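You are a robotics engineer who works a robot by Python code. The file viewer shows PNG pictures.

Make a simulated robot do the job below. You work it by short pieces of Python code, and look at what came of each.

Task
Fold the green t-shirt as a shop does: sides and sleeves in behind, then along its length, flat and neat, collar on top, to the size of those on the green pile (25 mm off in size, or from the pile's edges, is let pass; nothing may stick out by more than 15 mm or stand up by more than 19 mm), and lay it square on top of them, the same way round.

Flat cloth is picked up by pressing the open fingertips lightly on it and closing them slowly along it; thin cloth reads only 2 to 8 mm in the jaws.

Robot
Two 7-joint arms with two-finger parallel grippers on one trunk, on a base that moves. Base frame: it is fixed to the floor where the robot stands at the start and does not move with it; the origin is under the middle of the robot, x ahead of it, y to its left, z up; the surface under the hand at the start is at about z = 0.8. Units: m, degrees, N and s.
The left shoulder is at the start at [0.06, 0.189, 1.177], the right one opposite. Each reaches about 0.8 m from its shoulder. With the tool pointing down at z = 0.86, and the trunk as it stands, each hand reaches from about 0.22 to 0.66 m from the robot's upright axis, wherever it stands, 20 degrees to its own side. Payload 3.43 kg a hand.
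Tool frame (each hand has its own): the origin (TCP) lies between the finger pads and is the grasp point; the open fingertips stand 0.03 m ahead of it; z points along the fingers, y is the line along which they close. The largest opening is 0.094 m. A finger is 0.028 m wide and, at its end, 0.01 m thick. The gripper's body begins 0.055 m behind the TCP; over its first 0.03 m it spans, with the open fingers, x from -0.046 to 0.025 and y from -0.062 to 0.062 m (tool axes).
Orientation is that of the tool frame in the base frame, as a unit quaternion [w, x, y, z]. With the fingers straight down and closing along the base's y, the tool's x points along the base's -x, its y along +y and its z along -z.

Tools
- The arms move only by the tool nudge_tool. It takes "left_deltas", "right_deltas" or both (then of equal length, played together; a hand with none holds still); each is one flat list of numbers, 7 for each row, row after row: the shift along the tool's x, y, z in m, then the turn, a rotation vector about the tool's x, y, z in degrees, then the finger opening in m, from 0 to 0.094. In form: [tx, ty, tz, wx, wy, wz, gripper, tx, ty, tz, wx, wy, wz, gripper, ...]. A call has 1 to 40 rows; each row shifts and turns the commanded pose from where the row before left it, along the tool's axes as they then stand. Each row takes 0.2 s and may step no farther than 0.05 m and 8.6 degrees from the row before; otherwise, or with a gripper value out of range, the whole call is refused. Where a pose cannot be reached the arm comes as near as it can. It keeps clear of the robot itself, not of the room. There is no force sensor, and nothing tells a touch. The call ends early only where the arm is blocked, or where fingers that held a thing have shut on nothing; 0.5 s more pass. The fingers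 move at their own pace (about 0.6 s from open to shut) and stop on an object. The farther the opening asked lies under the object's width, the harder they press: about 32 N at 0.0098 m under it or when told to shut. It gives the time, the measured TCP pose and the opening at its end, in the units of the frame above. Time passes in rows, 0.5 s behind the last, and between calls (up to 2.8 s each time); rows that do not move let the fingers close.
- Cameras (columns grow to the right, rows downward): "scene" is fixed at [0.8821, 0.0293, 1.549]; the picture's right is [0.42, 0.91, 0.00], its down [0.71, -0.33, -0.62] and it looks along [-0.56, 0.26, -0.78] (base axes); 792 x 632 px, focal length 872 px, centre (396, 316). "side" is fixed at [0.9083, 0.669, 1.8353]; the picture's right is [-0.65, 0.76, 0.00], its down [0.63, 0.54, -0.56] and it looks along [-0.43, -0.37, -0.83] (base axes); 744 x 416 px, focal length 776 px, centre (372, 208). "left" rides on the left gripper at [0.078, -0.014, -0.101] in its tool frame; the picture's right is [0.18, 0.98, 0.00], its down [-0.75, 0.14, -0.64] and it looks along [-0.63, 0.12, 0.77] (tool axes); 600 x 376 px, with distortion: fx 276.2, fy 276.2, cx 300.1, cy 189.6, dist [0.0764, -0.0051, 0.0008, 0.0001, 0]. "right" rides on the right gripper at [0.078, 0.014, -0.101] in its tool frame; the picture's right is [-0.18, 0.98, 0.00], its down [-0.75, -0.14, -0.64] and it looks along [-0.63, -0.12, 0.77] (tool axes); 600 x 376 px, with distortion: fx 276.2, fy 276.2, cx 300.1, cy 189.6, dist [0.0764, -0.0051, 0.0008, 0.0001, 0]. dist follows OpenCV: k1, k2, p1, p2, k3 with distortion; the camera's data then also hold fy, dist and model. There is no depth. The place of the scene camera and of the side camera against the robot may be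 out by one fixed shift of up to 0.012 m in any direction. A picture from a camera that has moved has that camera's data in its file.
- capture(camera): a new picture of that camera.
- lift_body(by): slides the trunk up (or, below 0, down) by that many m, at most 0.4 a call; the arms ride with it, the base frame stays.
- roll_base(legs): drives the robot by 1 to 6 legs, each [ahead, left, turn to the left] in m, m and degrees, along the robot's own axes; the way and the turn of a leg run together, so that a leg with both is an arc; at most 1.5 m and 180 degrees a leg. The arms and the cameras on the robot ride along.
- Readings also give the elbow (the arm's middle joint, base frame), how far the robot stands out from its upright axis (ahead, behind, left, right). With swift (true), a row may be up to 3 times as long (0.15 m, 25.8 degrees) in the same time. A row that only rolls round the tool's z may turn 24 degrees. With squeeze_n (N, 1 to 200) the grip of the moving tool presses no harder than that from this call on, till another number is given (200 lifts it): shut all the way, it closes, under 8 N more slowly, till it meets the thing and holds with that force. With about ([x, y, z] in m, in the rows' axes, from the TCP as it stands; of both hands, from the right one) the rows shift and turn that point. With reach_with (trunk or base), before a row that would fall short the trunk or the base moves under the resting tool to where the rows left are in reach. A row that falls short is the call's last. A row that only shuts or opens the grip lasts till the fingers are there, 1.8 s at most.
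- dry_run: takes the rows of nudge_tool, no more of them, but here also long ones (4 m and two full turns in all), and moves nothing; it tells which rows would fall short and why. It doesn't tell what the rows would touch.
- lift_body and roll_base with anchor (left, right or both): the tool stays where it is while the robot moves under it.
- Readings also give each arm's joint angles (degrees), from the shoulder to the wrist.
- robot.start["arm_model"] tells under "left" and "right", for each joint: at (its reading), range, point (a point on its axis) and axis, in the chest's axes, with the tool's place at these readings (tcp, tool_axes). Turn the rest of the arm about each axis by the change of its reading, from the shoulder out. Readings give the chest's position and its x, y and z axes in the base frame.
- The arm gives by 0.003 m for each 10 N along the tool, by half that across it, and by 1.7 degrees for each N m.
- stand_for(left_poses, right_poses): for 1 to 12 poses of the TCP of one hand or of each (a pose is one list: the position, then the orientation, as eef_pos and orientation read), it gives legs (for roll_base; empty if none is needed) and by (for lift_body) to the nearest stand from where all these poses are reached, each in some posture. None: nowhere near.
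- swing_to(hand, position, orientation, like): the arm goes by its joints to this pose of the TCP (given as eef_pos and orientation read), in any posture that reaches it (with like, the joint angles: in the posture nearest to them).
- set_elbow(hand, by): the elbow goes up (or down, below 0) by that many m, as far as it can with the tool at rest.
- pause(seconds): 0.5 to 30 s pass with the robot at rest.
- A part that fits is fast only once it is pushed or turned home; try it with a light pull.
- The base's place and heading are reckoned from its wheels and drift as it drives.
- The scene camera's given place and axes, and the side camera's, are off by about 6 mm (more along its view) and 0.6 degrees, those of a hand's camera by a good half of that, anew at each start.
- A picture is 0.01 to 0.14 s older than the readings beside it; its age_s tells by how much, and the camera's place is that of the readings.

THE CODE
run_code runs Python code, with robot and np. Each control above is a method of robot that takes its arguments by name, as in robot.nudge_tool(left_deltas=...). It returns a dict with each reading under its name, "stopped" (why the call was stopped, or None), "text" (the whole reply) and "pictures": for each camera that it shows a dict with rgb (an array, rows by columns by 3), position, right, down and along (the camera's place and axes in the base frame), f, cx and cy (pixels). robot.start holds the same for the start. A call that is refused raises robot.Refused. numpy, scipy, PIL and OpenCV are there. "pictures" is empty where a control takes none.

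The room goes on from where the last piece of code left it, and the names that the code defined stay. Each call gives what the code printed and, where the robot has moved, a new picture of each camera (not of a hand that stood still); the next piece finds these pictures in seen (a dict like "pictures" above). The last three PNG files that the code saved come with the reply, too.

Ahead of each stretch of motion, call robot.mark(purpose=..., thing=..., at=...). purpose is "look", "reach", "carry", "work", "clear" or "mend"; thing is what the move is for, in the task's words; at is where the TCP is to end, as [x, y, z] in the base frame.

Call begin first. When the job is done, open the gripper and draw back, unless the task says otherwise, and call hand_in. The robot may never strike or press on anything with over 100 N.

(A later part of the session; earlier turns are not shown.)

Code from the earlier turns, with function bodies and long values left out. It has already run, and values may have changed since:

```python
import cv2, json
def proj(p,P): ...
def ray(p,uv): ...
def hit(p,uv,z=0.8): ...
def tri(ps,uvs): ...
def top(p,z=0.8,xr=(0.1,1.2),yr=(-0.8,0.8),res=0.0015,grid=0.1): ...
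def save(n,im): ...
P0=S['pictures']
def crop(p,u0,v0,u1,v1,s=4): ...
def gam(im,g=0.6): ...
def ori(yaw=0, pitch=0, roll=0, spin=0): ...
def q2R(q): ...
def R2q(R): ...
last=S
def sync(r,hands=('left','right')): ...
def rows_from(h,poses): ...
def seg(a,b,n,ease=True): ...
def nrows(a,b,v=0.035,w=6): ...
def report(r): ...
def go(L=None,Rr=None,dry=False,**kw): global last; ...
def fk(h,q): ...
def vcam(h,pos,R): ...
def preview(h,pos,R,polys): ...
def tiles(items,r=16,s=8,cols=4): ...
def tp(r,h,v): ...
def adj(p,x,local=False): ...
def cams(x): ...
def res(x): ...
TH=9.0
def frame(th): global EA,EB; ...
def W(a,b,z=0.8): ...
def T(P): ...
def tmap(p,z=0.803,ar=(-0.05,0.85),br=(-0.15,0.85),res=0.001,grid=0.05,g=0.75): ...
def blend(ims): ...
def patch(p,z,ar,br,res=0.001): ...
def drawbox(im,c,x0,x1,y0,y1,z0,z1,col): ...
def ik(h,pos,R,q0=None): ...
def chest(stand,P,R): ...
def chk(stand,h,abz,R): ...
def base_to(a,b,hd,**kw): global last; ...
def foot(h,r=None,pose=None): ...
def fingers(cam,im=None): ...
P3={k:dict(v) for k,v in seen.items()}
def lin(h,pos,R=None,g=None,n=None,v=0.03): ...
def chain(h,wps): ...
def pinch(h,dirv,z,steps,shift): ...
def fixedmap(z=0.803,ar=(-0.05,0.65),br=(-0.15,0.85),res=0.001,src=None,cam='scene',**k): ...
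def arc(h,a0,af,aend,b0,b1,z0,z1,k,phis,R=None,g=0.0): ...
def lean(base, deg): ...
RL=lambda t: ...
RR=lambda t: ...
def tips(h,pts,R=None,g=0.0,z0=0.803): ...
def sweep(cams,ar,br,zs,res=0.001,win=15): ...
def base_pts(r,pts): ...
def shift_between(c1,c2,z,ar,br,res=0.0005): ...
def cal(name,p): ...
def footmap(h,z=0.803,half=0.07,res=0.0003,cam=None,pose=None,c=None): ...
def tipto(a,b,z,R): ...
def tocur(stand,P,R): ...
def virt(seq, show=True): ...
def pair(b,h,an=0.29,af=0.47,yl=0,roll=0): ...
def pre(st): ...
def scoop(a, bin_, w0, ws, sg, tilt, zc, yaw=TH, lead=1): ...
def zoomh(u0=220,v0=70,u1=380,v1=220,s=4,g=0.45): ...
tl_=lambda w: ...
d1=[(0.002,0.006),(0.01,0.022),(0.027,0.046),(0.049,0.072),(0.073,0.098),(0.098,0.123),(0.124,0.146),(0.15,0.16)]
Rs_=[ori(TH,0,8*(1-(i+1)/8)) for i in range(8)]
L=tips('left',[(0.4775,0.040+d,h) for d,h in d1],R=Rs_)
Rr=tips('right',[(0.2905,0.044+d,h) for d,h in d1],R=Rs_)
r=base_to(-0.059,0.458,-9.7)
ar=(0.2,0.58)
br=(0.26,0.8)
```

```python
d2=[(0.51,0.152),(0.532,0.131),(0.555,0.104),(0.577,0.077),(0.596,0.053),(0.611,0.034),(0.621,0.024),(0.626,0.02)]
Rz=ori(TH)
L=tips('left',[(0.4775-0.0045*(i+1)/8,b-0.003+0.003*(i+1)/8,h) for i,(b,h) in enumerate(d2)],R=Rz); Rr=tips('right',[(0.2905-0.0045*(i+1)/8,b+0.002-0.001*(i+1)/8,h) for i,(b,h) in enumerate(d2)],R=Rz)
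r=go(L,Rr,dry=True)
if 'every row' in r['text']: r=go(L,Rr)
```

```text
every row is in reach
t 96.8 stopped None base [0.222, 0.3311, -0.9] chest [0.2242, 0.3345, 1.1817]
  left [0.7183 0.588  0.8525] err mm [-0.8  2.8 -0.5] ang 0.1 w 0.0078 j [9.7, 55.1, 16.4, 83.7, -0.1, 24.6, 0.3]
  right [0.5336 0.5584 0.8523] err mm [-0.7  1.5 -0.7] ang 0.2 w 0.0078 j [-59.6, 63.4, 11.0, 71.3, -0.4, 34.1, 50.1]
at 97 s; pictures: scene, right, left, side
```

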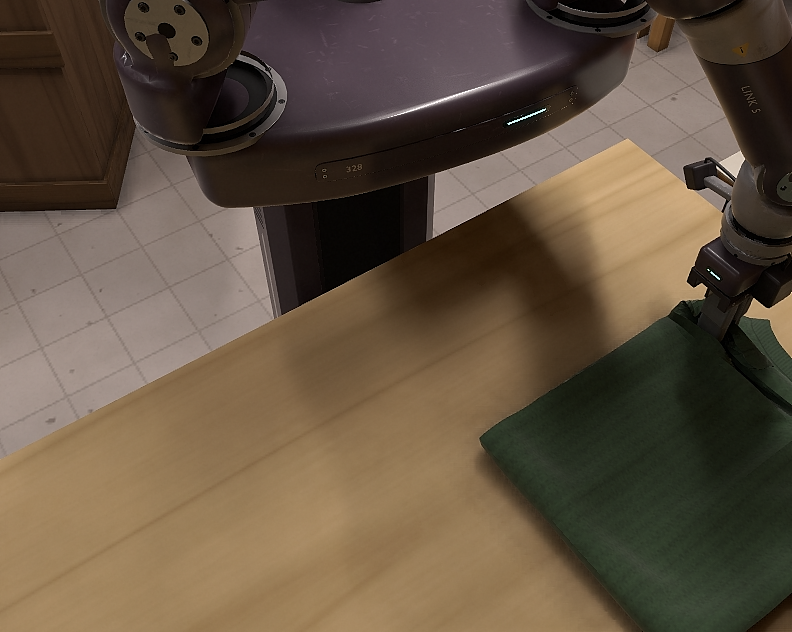

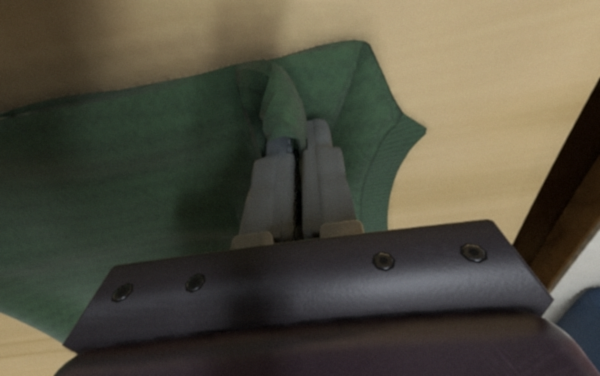

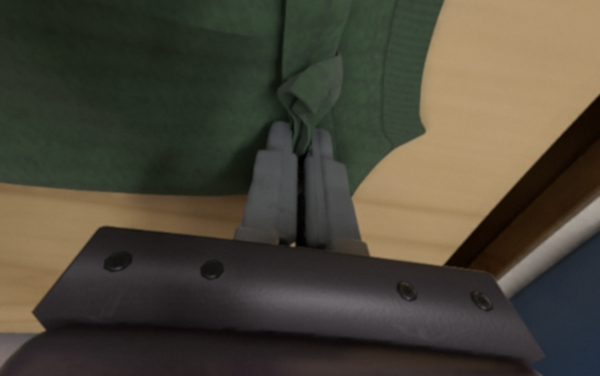

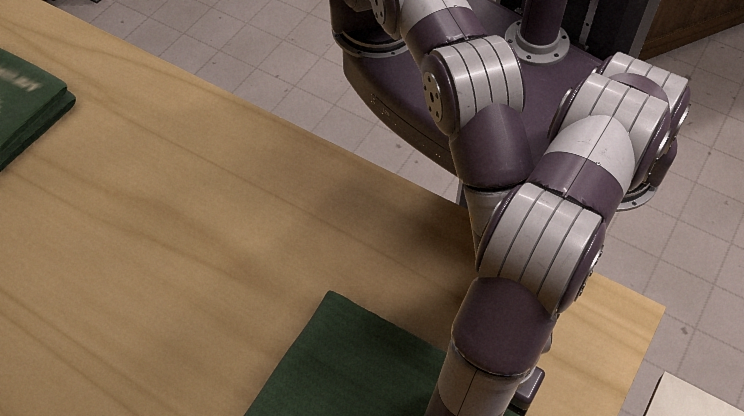

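```python
P12={k:dict(v) for k,v in seen.items()}
ar=(0.2,0.58);br=(0.28,0.76)
save('a',np.hstack([tmap(seen['left'],z=0.812,ar=ar,br=br,res=0.0008,g=0.55),tmap(seen['right'],z=0.812,ar=ar,br=br,res=0.0008,g=0.55)]))
save('b',np.hstack([fixedmap(z=0.814,ar=ar,br=br,res=0.0008,g=0.55),fixedmap(cam='side',z=0.814,ar=ar,br=br,res=0.0008,g=0.55)]))
save('c',gam(crop(seen['scene'],462,270,792,632,3),0.5))
```

```text
at 97 s; pictures: a.png, b.png, c.png
```

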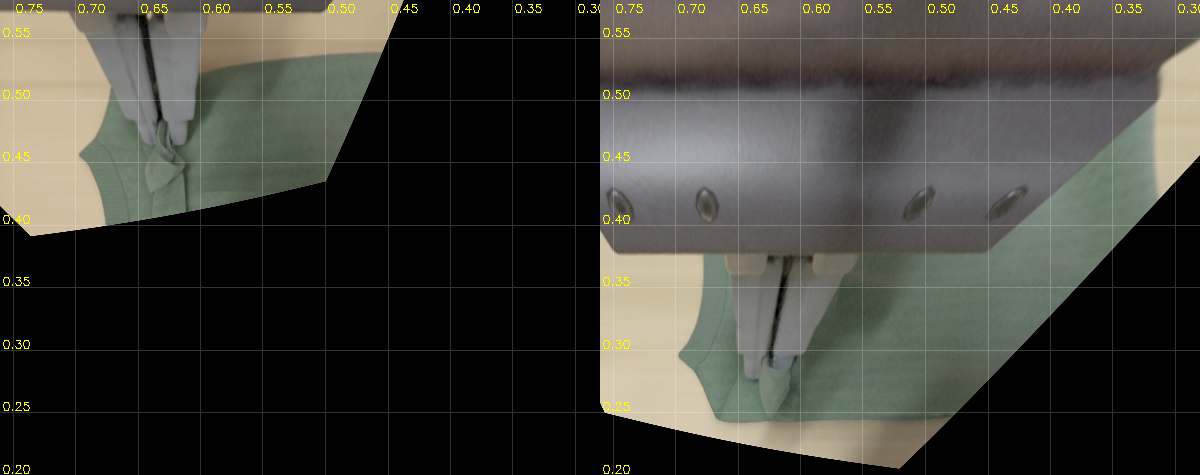

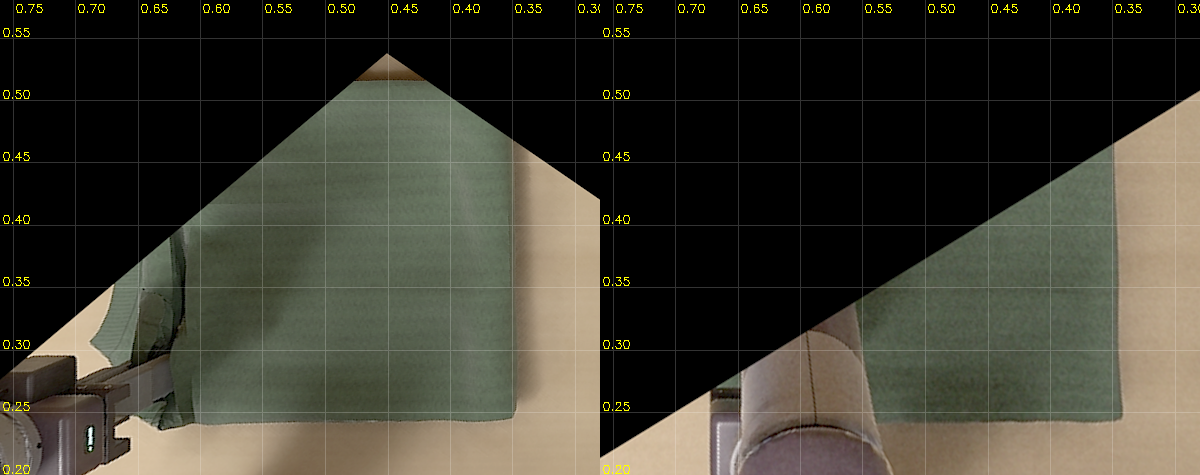

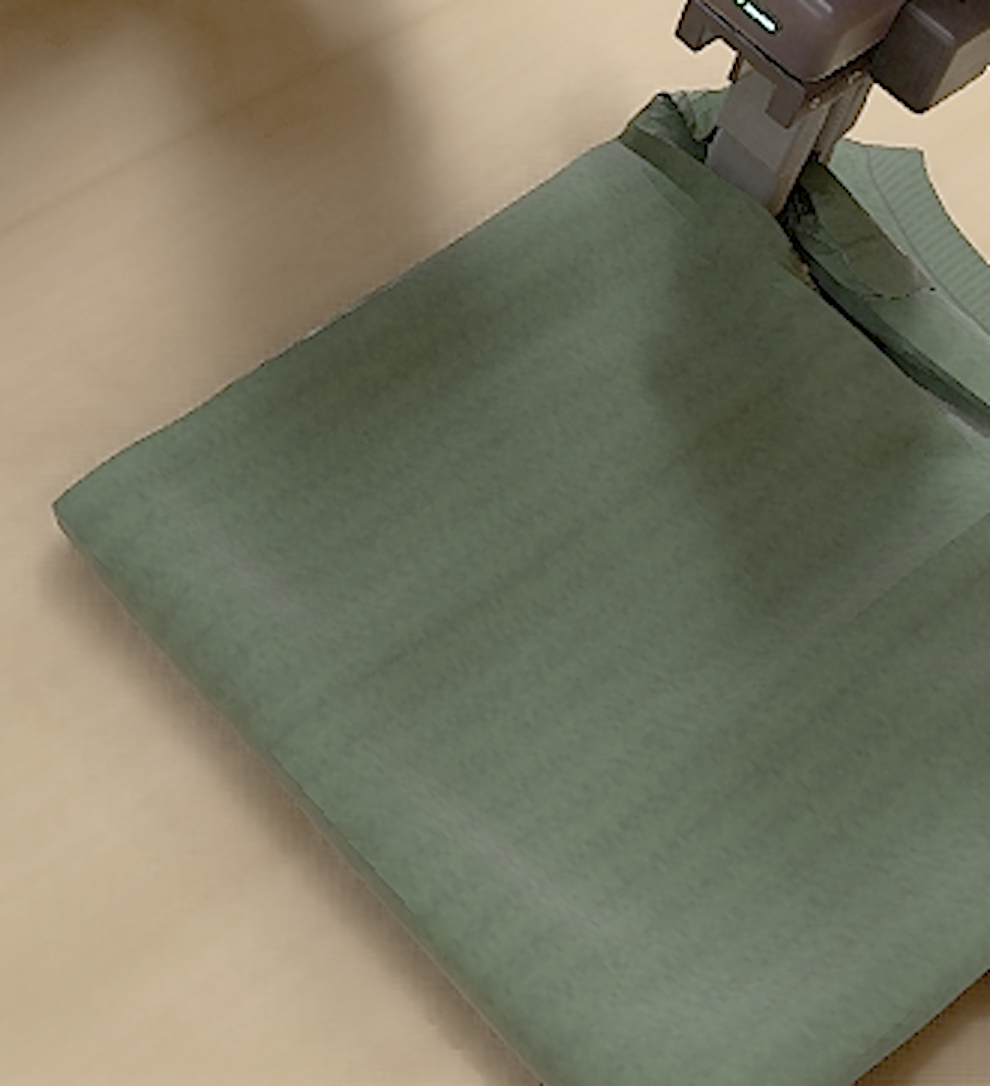

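```python
robot.mark(purpose='clear',thing='hem of the green t-shirt',at=list(map(float,W(0.473,0.655,0.89))))
def rel(a,db): return [(W(a,0.632+db,0.8535),None,0.022,1),(W(a,0.642+db,0.856),None,0.042,1),(W(a,0.654+db,0.857),None,0.06,1),(W(a,0.662+db,0.862),None,0.066,1),(W(a,0.655+db,0.895),None,0.066,2)]
L=chain('left',rel(0.473,0)); Rr=chain('right',rel(0.286,0.001))
r=go(L,Rr,dry=True)
if 'every row' in r['text']: r=go(L,Rr)
```

```text
every row is in reach
t 98.7 stopped None base [0.222, 0.3311, -0.9] chest [0.2242, 0.3347, 1.1785]
  left [0.7143 0.6165 0.8944] err mm [-0.3  2.7 -0.6] ang 0.4 w 0.0658 j [13.5, 47.0, 19.0, 84.7, 0.3, 29.3, -3.9]
  right [0.5295 0.5872 0.8947] err mm [-0.3  1.7 -0.3] ang 0.5 w 0.0661 j [-61.7, 63.4, 4.1, 70.5, -0.2, 42.2, 52.0]
at 99 s; pictures: scene, right, left, side
```

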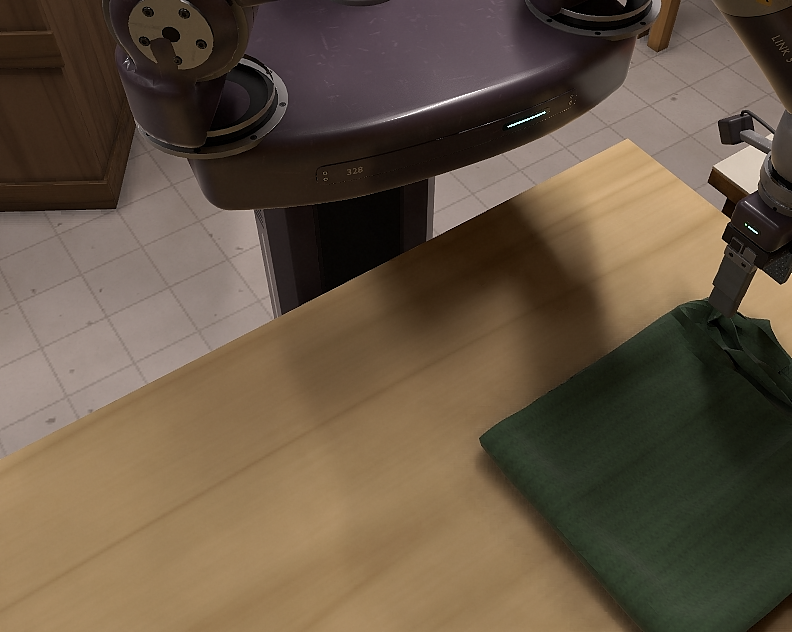

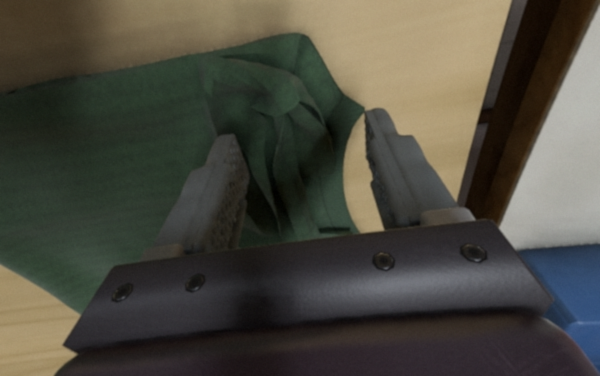

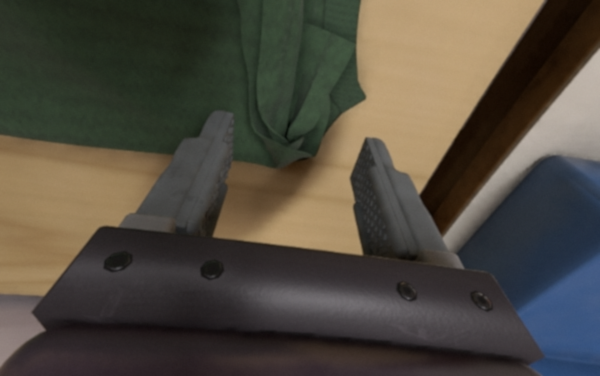

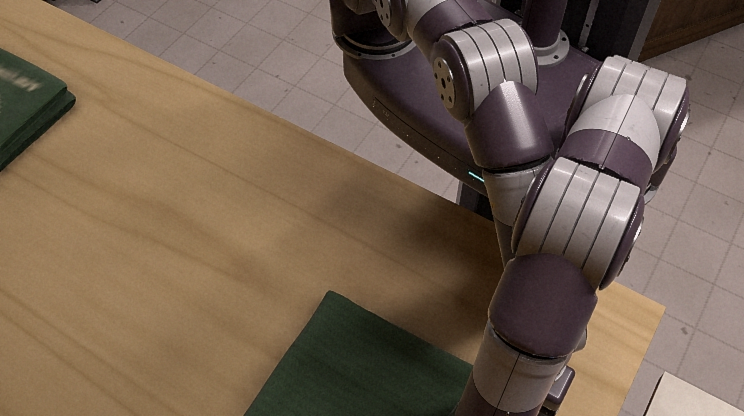

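```python
P13={k:dict(v) for k,v in seen.items()}
save('a',np.hstack([gam(crop(seen['left'],200,0,400,200,3.2),0.45),gam(crop(seen['right'],180,20,400,250,3.2),0.45)[:640]]))
save('b',gam(crop(seen['scene'],650,280,792,430,6),0.45))
ar=(0.22,0.54);br=(0.56,0.73)
save('c',np.hstack([tmap(seen['left'],z=0.816,ar=ar,br=br,res=0.0005,g=0.5,grid=0.02),tmap(seen['right'],z=0.816,ar=ar,br=br,res=0.0005,g=0.5,grid=0.02),fixedmap(z=0.816,ar=ar,br=br,res=0.0005,g=0.5,grid=0.02)]))
```

```text
at 99 s; pictures: a.png, b.png, c.png
```

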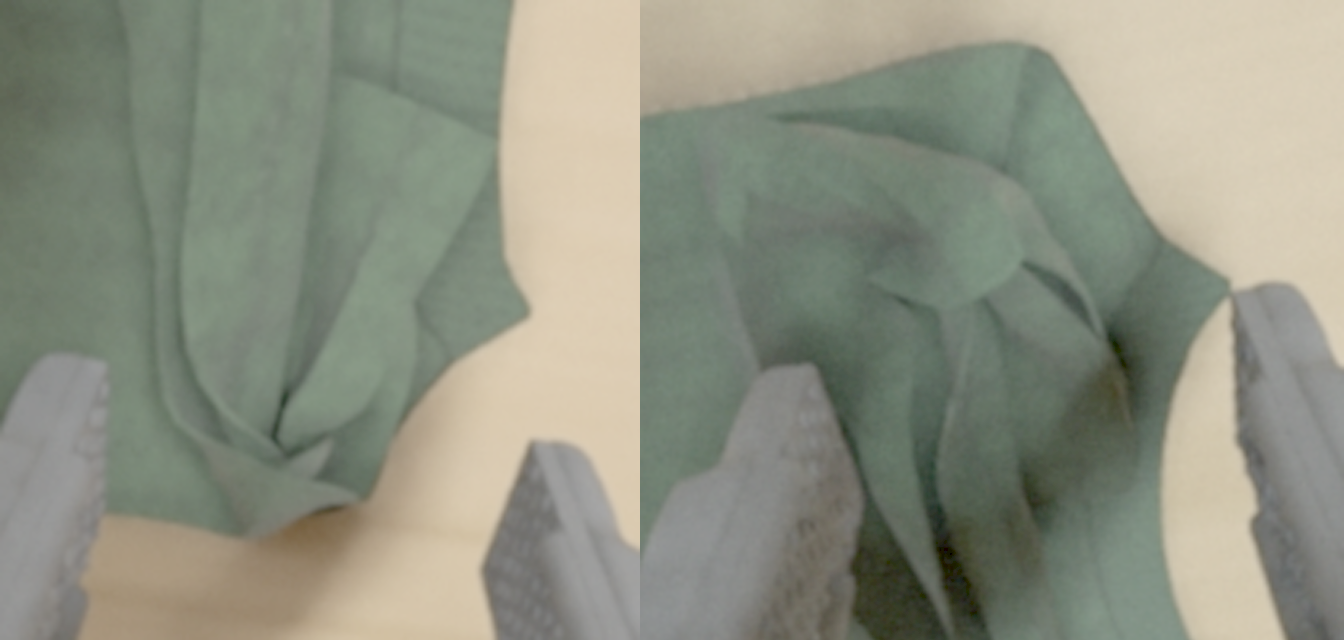

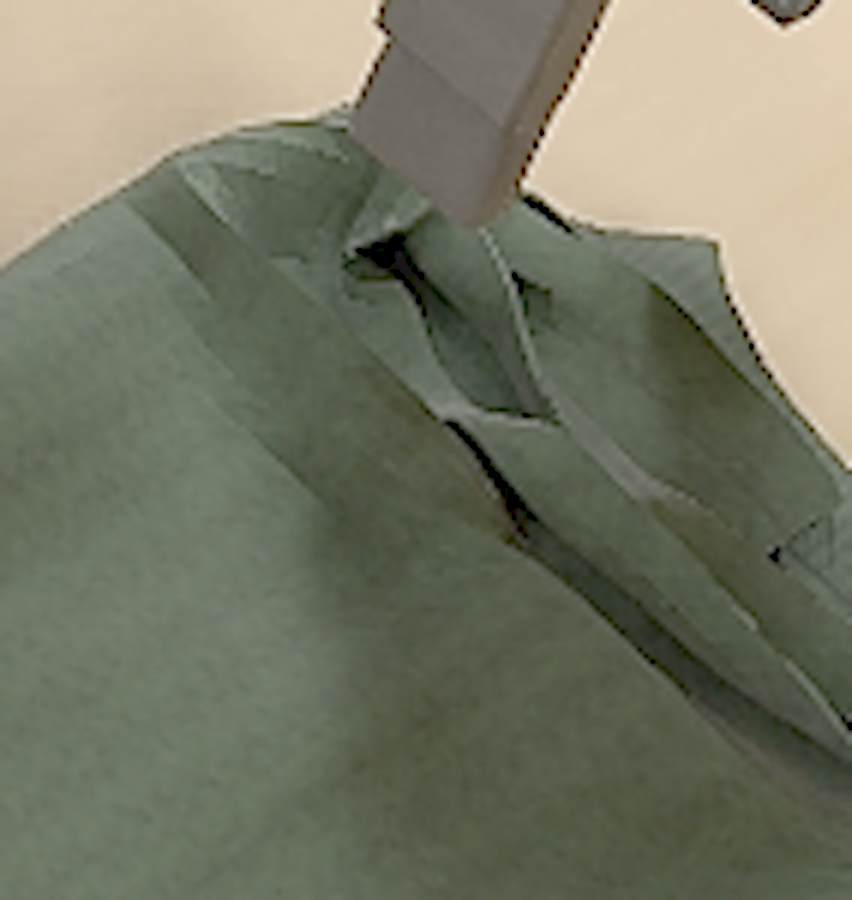

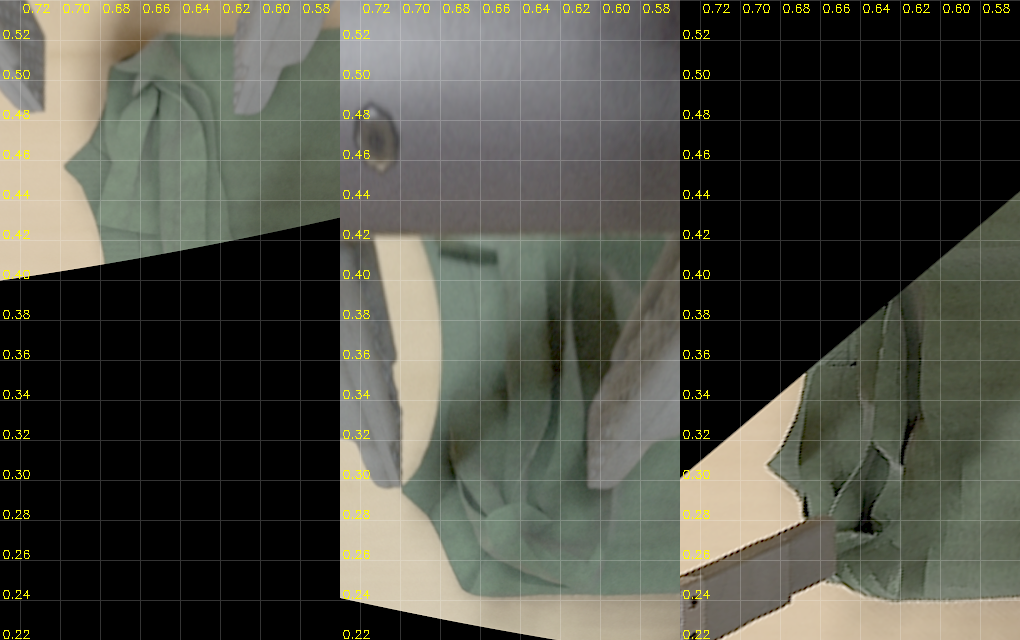

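```python
def showZ(Z,Sc,ar,br,step=15,th=0.4,res=0.001):
    print('   b: '+' '.join('%4d'%round((br[1]-j*res)*1000) for j in range(0,Z.shape[1],step)))
    for i in range(0,Z.shape[0],step):
        print('%.3f '%(ar[1]-i*res)+' '.join(('%4d'%round((Z[i,j]-0.8)*1000) if Sc[i,j]>th else '   .') for j in range(0,Z.shape[1],step)))
zs=np.arange(0.8,0.85,0.001)
ar=(0.24,0.42);br=(0.44,0.68)
Z,Sc=sweep([cal('scene',seen['scene']),seen['right']],ar,br,zs); showZ(Z,Sc,ar,br)
ar=(0.39,0.53);br=(0.48,0.68)
Z,Sc=sweep([P12['left'],seen['left']],ar,br,zs); showZ(Z,Sc,ar,br)
ar=(0.24,0.50);br=(0.34,0.56)
Z,Sc=sweep([cal('scene',seen['scene']),cal('side',seen['side'])],ar,br,zs,win=21); showZ(Z,Sc,ar,br,th=0.3)
```

```text
b:  680  665  650  635  620  605  590  575  560  545  530  515  500  485  470  455
0.420    .    .    .    .    .    .    .   22   22   22   38    .   49    .    .    .
0.405    .    .    .    .    .    .    .    .    .    .   29   35   35   35   35   17
0.390    .    .    .    .    .    .    .    .    .    .    .   44   44   15    4   16
0.375    .    .    .    .    8   30    .    .    .    .    .    .   15   15   15   15
0.360    .    .    .    8    8   30    .    .    .    .    .   27   16    5   47    .
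0.345    .    .    1    .    7    .    .    .    .    .    .    7    7    7    8   10
0.330   10    5    9    .    5    .    .    .    .    .   20   20   21   23   24   24
0.315    7    6    .   22   40    .    .    .    .   18   20   21   22   23   24   23
0.300    .    .    .    .   40    .    .    .   16   18   20   21   22   21   21   19
0.285   13    .    .    .    .    .   19   18    .   33   20   21   21   21   20    .
0.270    .    .    .    .    .    .    .    7   10   11    .    .   24    9    .    .
0.255    .    .    .   39    .    .   49    .    .    .    .    .   28    .    .    .
   b:  680  665  650  635  620  605  590  575  560  545  530  515  500  485
0.530    .    .    .    .    .    .    .    .   19   21   23   24   26   26
0.515    4    .    .    .    .    .    .    .   24   26   27   29   30   46
0.500    7    .    .    .    .    .    .    .    .    .   20   17   17   35
0.485    .    .    .    .    .    .    .    .   19   16   23   18   44   27
0.470    .    .    .    .    .   49    .    6   23   16   18   49   35   18
0.455    .    .    .    .    .    .    0   15   21   25    .   48   26    9
0.440    .    .    .    .    .    .    .    .    .    .    .   44    .    .
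0.425    .    .    .    .    .    .    .    .    .    .    .    .    .    .
0.410    .    .    .    .    .    .    .    .    .    .    .    .    .    .
0.395    .    .    .    .    .    .    .    .    .    .    .    .    .    .
   b:  560  545  530  515  500  485  470  455  440  425  410  395  380  365  350
0.500    .    .    .    .    .    .    .    .    .    .    .    .    .    .    .
0.485    .    .    .    .    .    .    .    .    .    .    .    .    .    .    .
0.470    .    .    .    .    .    .    .    .    .    .    .    .    .    .    .
0.455    .    .    .    .    .    .    .    .    .    .    .    .    .    .    .
0.440    .    .    .    .    .    .    .    .    .    .    .    .    .    .    9
0.425    .    .    .    .    .    .    .    .    .    .    .    .    .    .    9
0.410    .    .    .    .    .    .    .    .    .   32   32   40    .    .   10
0.395    .    .    .    .    .    .    .    .   32   40   16   31    .    .    9
0.380    .    .    .    .   49   49   47   31   31   16   16   19   25    .    9
0.365    .    .    .   42   48   46   41   31   17   49   49   40   29    .   10
0.350   22   25   30   42   37   37   37   24   31   24   24   26   30   18   12
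0.335   19   20   21   21   22   23   23   24   31   23   22   24    9   18   16
0.320   18   19   20   21   49   25   24   24   21   20   21   22    .    .   16
0.305   18   18   21   22   49   23   38   19   19   18   19   49    .    .   16
0.290   19   19   21   22   43   21   45   42   18   18   19   21   30    .   17
0.275   20   21    3   22   28   29   49   49   49   49    2   49   30    .   18
0.260   10    4    0   49   43   43   49   49   49   48   48   49   49   47   22
0.245   38   32   30   29   29   30   31   30   30   29   29   30   31   29   23
at 99 s; pictures: none, as the robot has not moved
```

```python
def stroke(a): return [(W(a,0.628,0.875),None,None,2),(W(a,0.622,0.85),None,None,2),(W(a,0.636,0.848),None,None,1),(W(a,0.696,0.8455),None,None,6),(W(a,0.698,0.858),None,None,1),(W(a,0.675,0.885),None,None,2)]
L=chain('left',stroke(0.466)); Rr=chain('right',stroke(0.287))
robot.mark(purpose='work',thing='smooth the hem of the green t-shirt',at=list(map(float,W(0.466,0.696,0.8455))))
r=go(L,Rr,dry=True)
if 'every row' in r['text']: r=go(L,Rr)
```

```text
every row is in reach
t 102.0 stopped None base [0.222, 0.3311, -0.9] chest [0.2239, 0.3343, 1.1787]
  left [0.704  0.6349 0.885 ] err mm [-0.6  2.4  0. ] ang 0.2 w 0.0658 j [16.1, 47.2, 20.4, 84.8, 0.0, 27.6, -6.2]
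  right [0.5272 0.6055 0.8844] err mm [-0.6  1.  -0.6] ang 0.4 w 0.0661 j [-62.9, 67.8, 3.2, 64.1, -0.2, 45.0, 53.1]
at 102 s; pictures: scene, right, left, side
```

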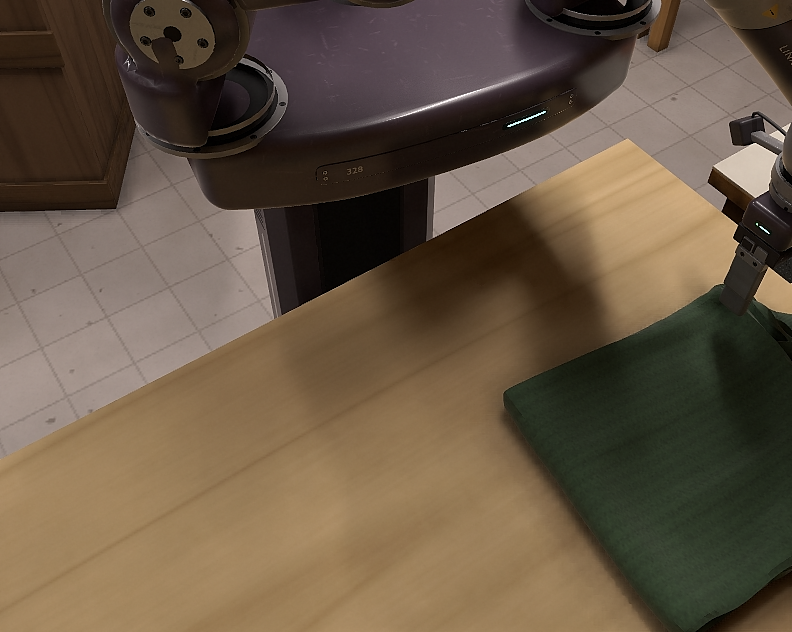

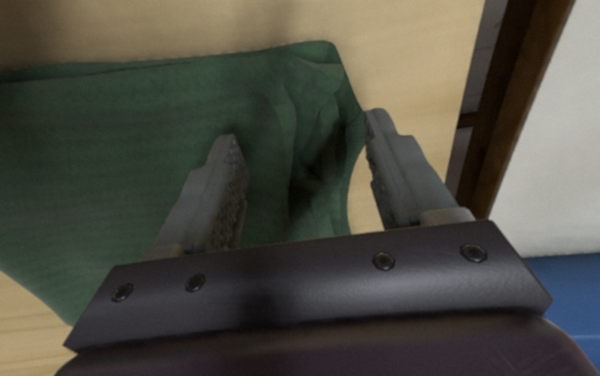

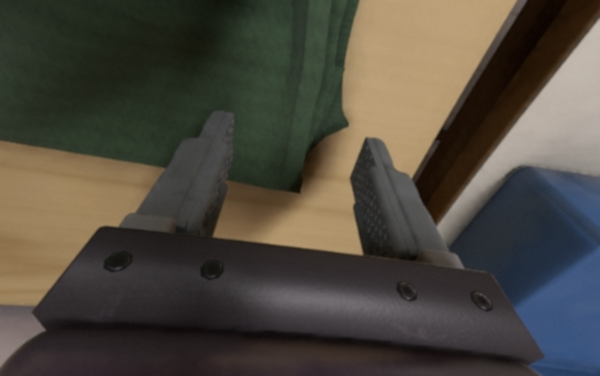

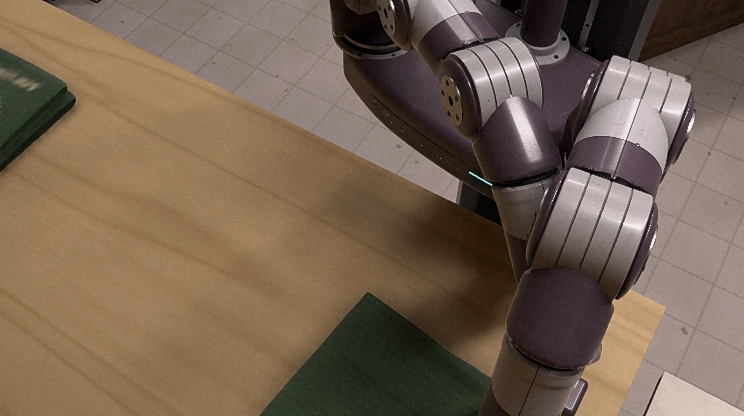

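```python
P14={k:dict(v) for k,v in seen.items()}
ar=(0.18,0.58);br=(0.30,0.78)
save('a',np.hstack([tmap(seen['left'],z=0.812,ar=ar,br=br,res=0.0008,g=0.55),tmap(seen['right'],z=0.812,ar=ar,br=br,res=0.0008,g=0.55)]))
save('b',np.hstack([fixedmap(z=0.814,ar=ar,br=br,res=0.0008,g=0.55),fixedmap(cam='side',z=0.814,ar=ar,br=br,res=0.0008,g=0.55)]))
save('c',np.vstack([np.hstack([gam(crop(seen['left'],200,0,400,200,3),0.45),gam(crop(seen['right'],190,25,390,225,3),0.45)]),gam(crop(seen['right'],0,25,400,125,3),0.45)]))
```

```text
at 102 s; pictures: a.png, b.png, c.png
```

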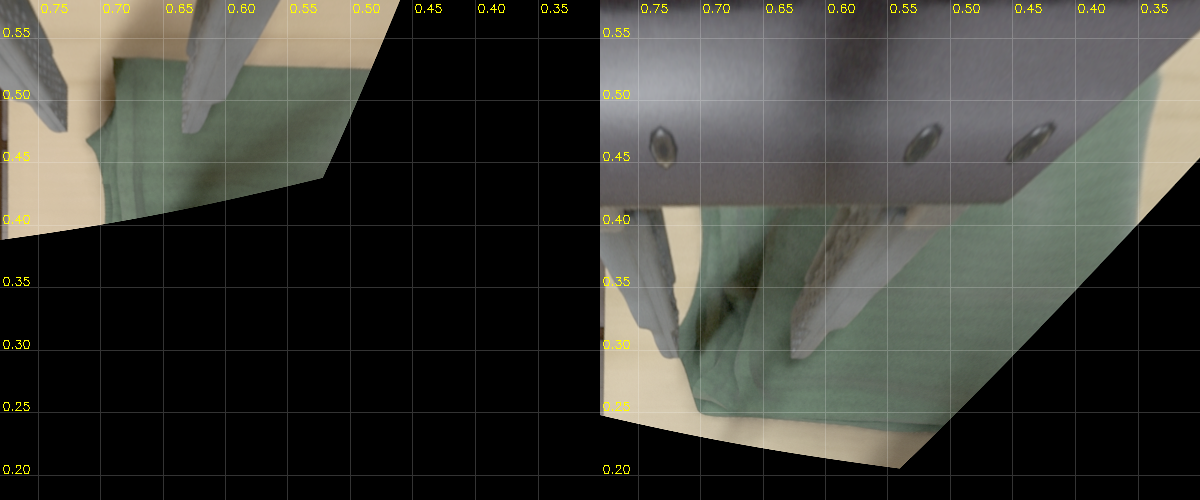

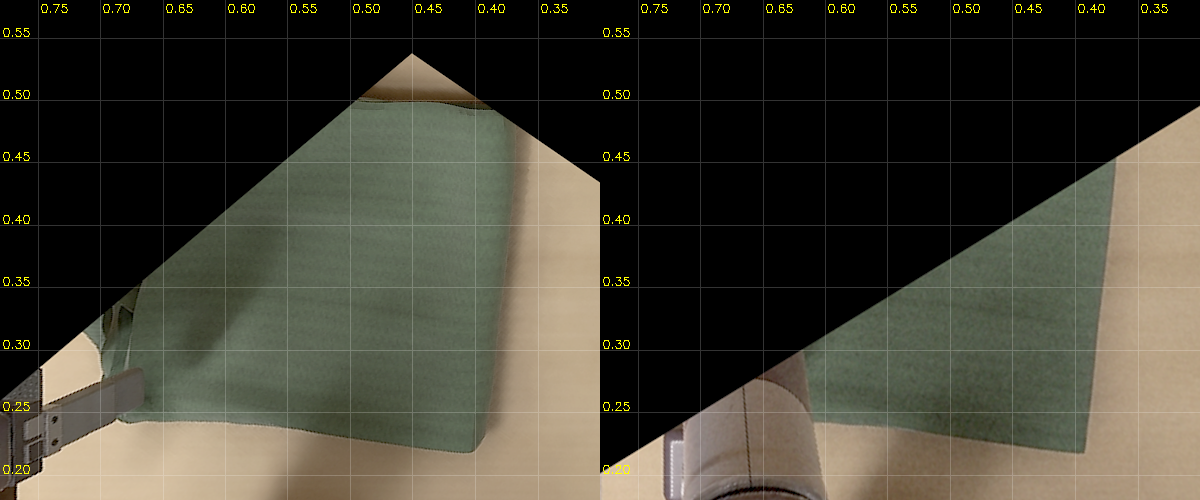

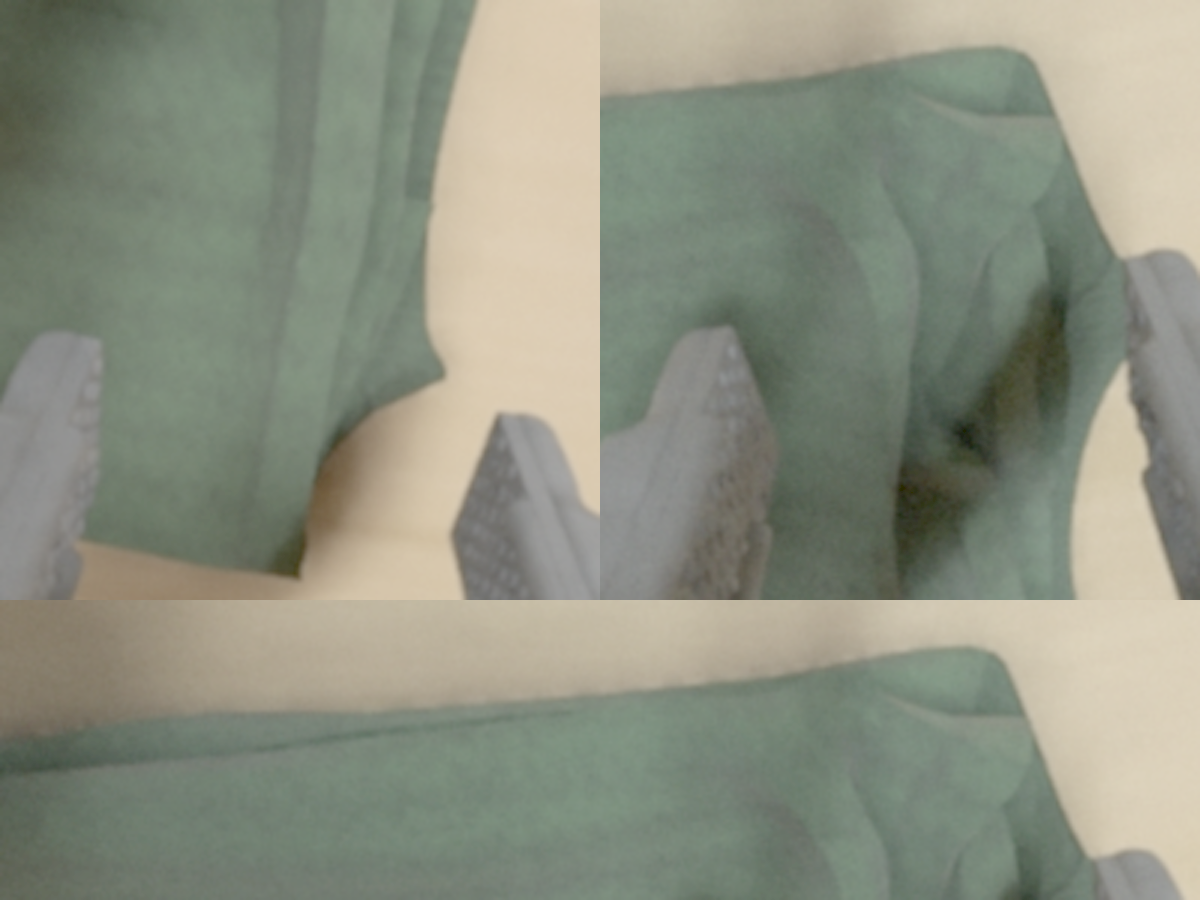

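```python
def avgcap(cam,n=8):
    ps=[robot.capture(camera=cam)['pictures'][cam] for _ in range(n)]
    p=dict(ps[-1]); p['f32']=np.mean([q['rgb'].astype(np.float32) for q in ps],0); p['rgb']=np.clip(p['f32']+0.5,0,255).astype(np.uint8); return p
def enh(p,u0,v0,u1,v1,s=5,lo=None,hi=None,sh=1.5):
    g=(p['f32'] if 'f32' in p else p['rgb'].astype(np.float32))[v0:v1,u0:u1]
    m=g[...,1]>g[...,0]; y=g.mean(2)
    y=y+sh*(y-cv2.GaussianBlur(y,(0,0),1.5))
    y=np.log(np.maximum(y,3)); lo=np.percentile(y[m],0.5); hi=np.percentile(y[m],99.5)
    y=np.clip((y-lo)/(hi-lo),0,1)*230
    return cv2.resize(y,None,fx=s,fy=s,interpolation=cv2.INTER_CUBIC).clip(0,255).astype(np.uint8)
pr=avgcap('right'); ps=avgcap('scene'); pl=avgcap('left')
save('a',enh(pr,220,25,390,240,5)); save('b',enh(ps,680,270,792,400,7,sh=0.3)); save('c',enh(pl,220,0,380,200,5))
```

```text
at 102 s; pictures: a.png, b.png, c.png
```

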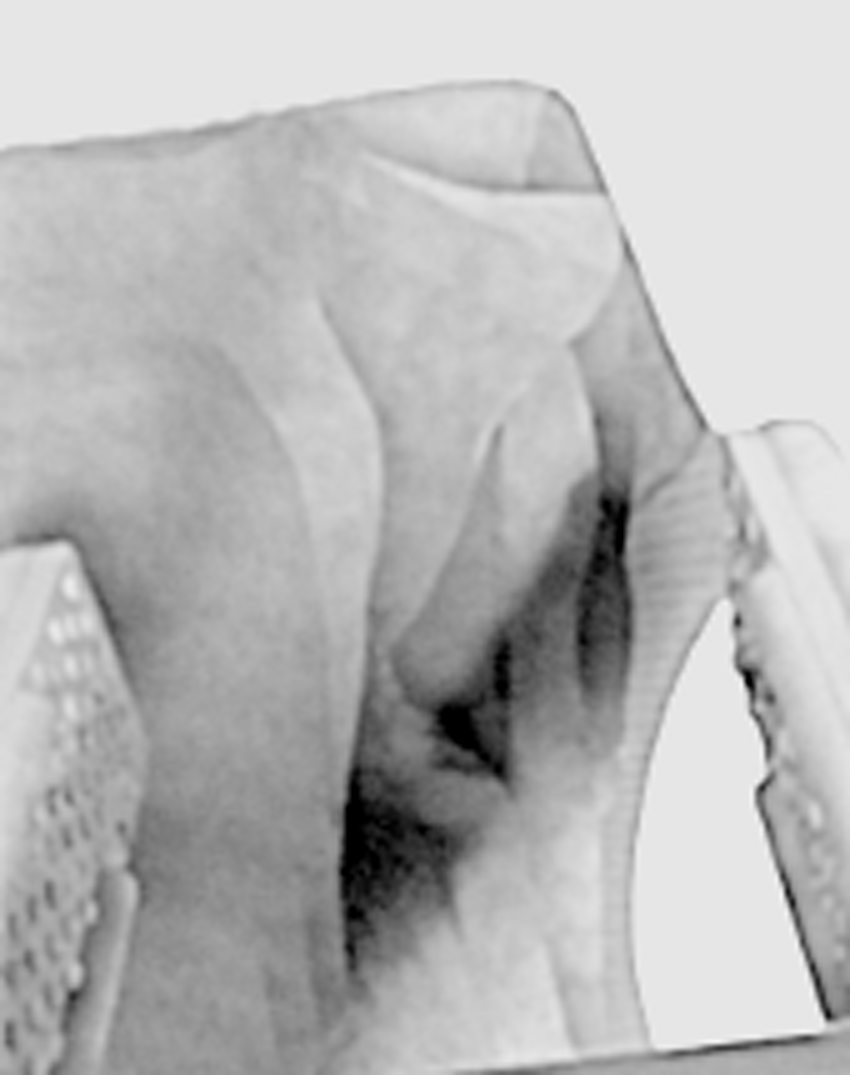

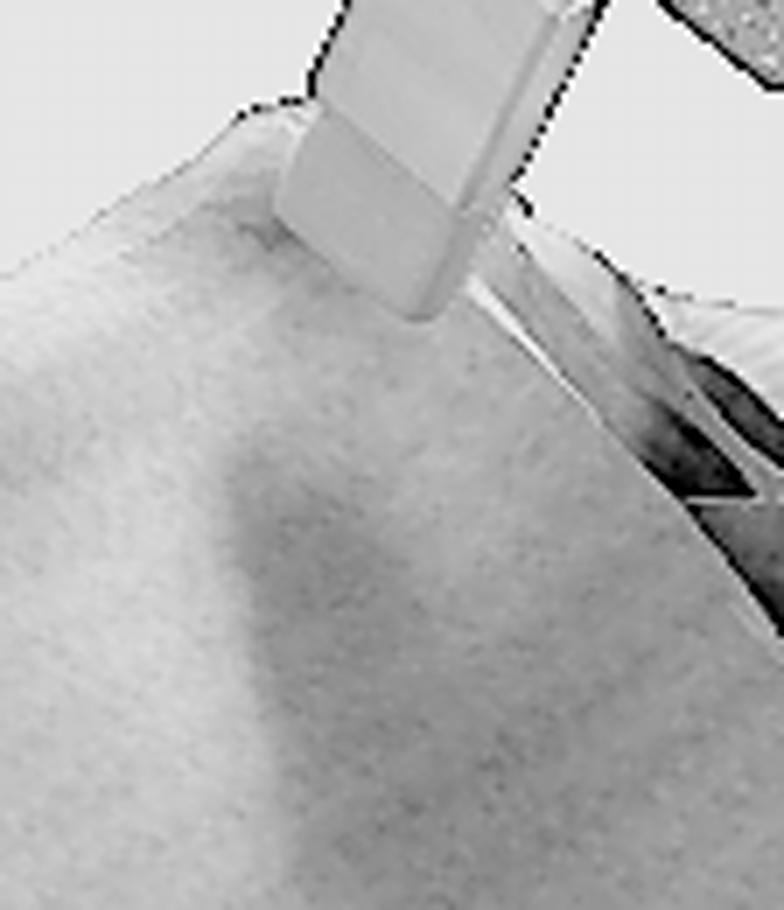

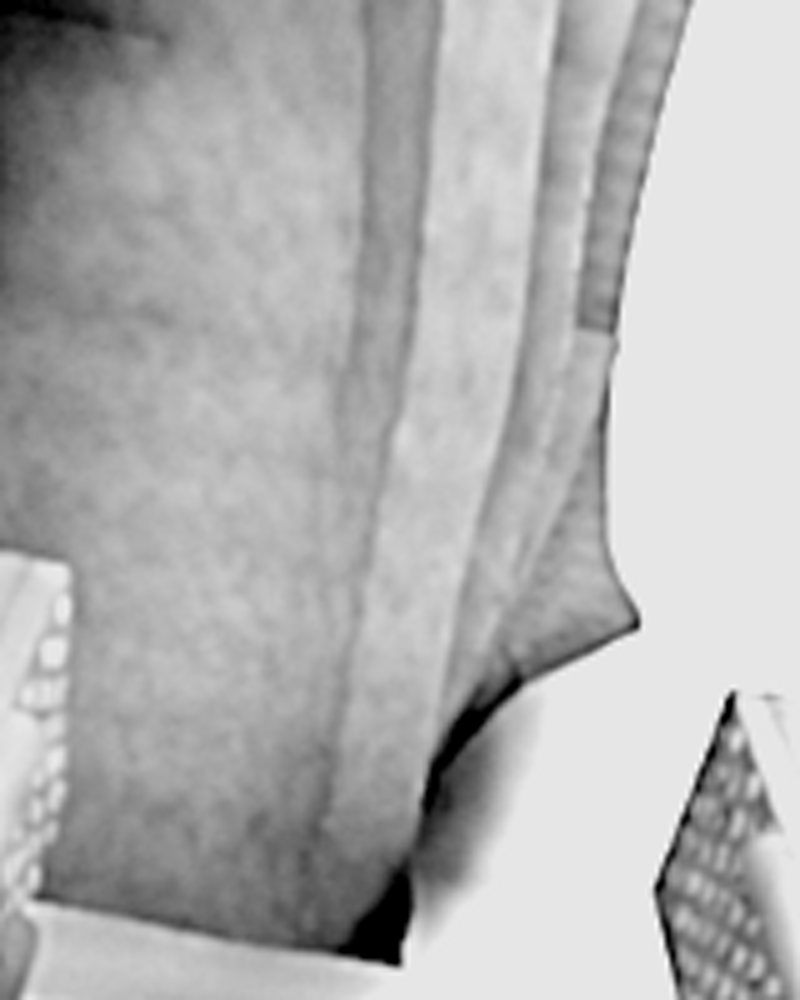

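```python
YW=TH-5
Rs=ori(YW,0,-8)
L=lin('left',tipto(0.497,0.671,0.836,Rs),Rs,0.066,n=4); Rr=lin('right',tipto(0.281,0.689,0.836,Rs),Rs,0.066,n=4)
r=go(L+[(tipto(0.497,0.671,0.803,Rs),Rs,0.066)],Rr+[(tipto(0.281,0.689,0.803,Rs),Rs,0.066)],dry=True)
if 'every row' in r['text']:
    robot.mark(purpose='reach',thing='shoulders and hem of the folded green t-shirt',at=list(map(float,W(0.497,0.675,0.834))))
    r=go(L,Rr)
```

```text
right hand would fall short: row 3, 4 (row 3: joint 6 at its end (1 is at the shoulder); short by 0.003 m and 1.0 degrees; no clear posture reaches the last pose from here; it does with the base 0.071 m ahead and 0.071 to the left; it does with the tool turned by [15.0, 1.0, 0.0] degrees about the base axes; with reach_with the robot looks for a place from which the rows are in reach)
at 102 s; pictures: scene, side
```

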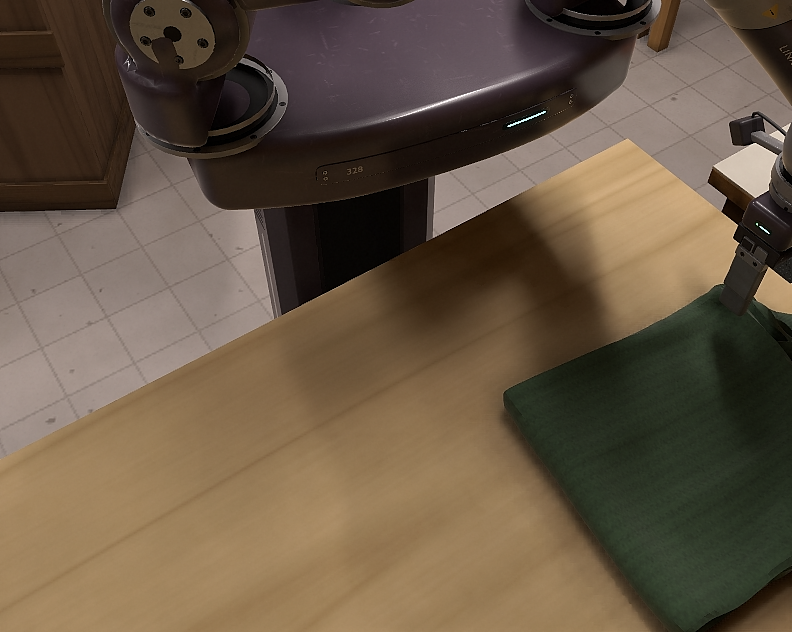

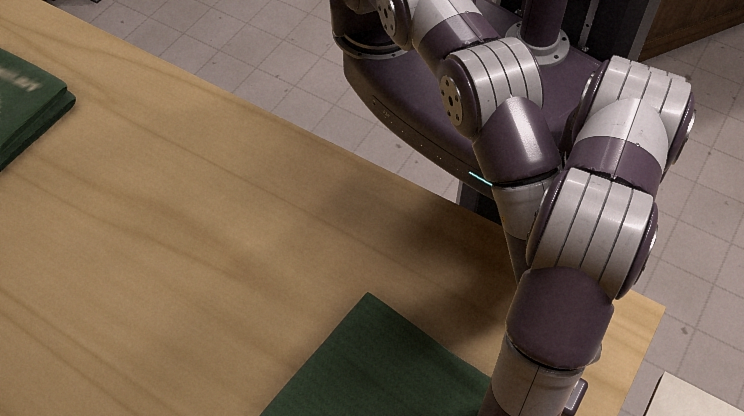

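```python
def two(bl,br_,h,roll,al=0.497,ar_=0.281):
    R=ori(YW,0,roll); return (tipto(al,bl,0.803+h,R),R),(tipto(ar_,br_,0.803+h,R),R)
for S2 in((-0.045,0.465,-6,1.179),(-0.035,0.46,-5,1.179),(-0.05,0.47,-3,1.179),(-0.04,0.47,-8,1.179)):
    r=virt([(S2,*two(0.66,0.66,0.06,0)),(S2,*two(0.676,0.694,0.033,-8)),(S2,*two(0.676,0.694,0,-8)),(S2,*two(0.66,0.678,0,-11)),(S2,*two(0.644,0.662,0,-11)),(S2,*two(0.6,0.618,0.06,-5,0.493,0.277)),(S2,*two(0.54,0.558,0.12,0,0.487,0.271)),(S2,*two(0.5,0.518,0.16,0,0.484,0.268))],show=False)
    print(S2,' | '.join(l.split(';')[0][:110] for l in r['text'].split('\n')))
save('a',gam(crop(P0['right'],0,30,170,150,6),0.6))
save('b',tmap(P3['left'],z=0.22,ar=(-0.5,0.05),br=(-0.1,0.55),res=0.001,g=0.6))
```

```text
(-0.045, 0.465, -6, 1.179) every row is in reach
(-0.035, 0.46, -5, 1.179) every row is in reach
(-0.05, 0.47, -3, 1.179) left hand would fall short: row 6 (row 6: the arm would meet the other arm
(-0.04, 0.47, -8, 1.179) every row is in reach
at 102 s; pictures: scene, side, a.png, b.png
```

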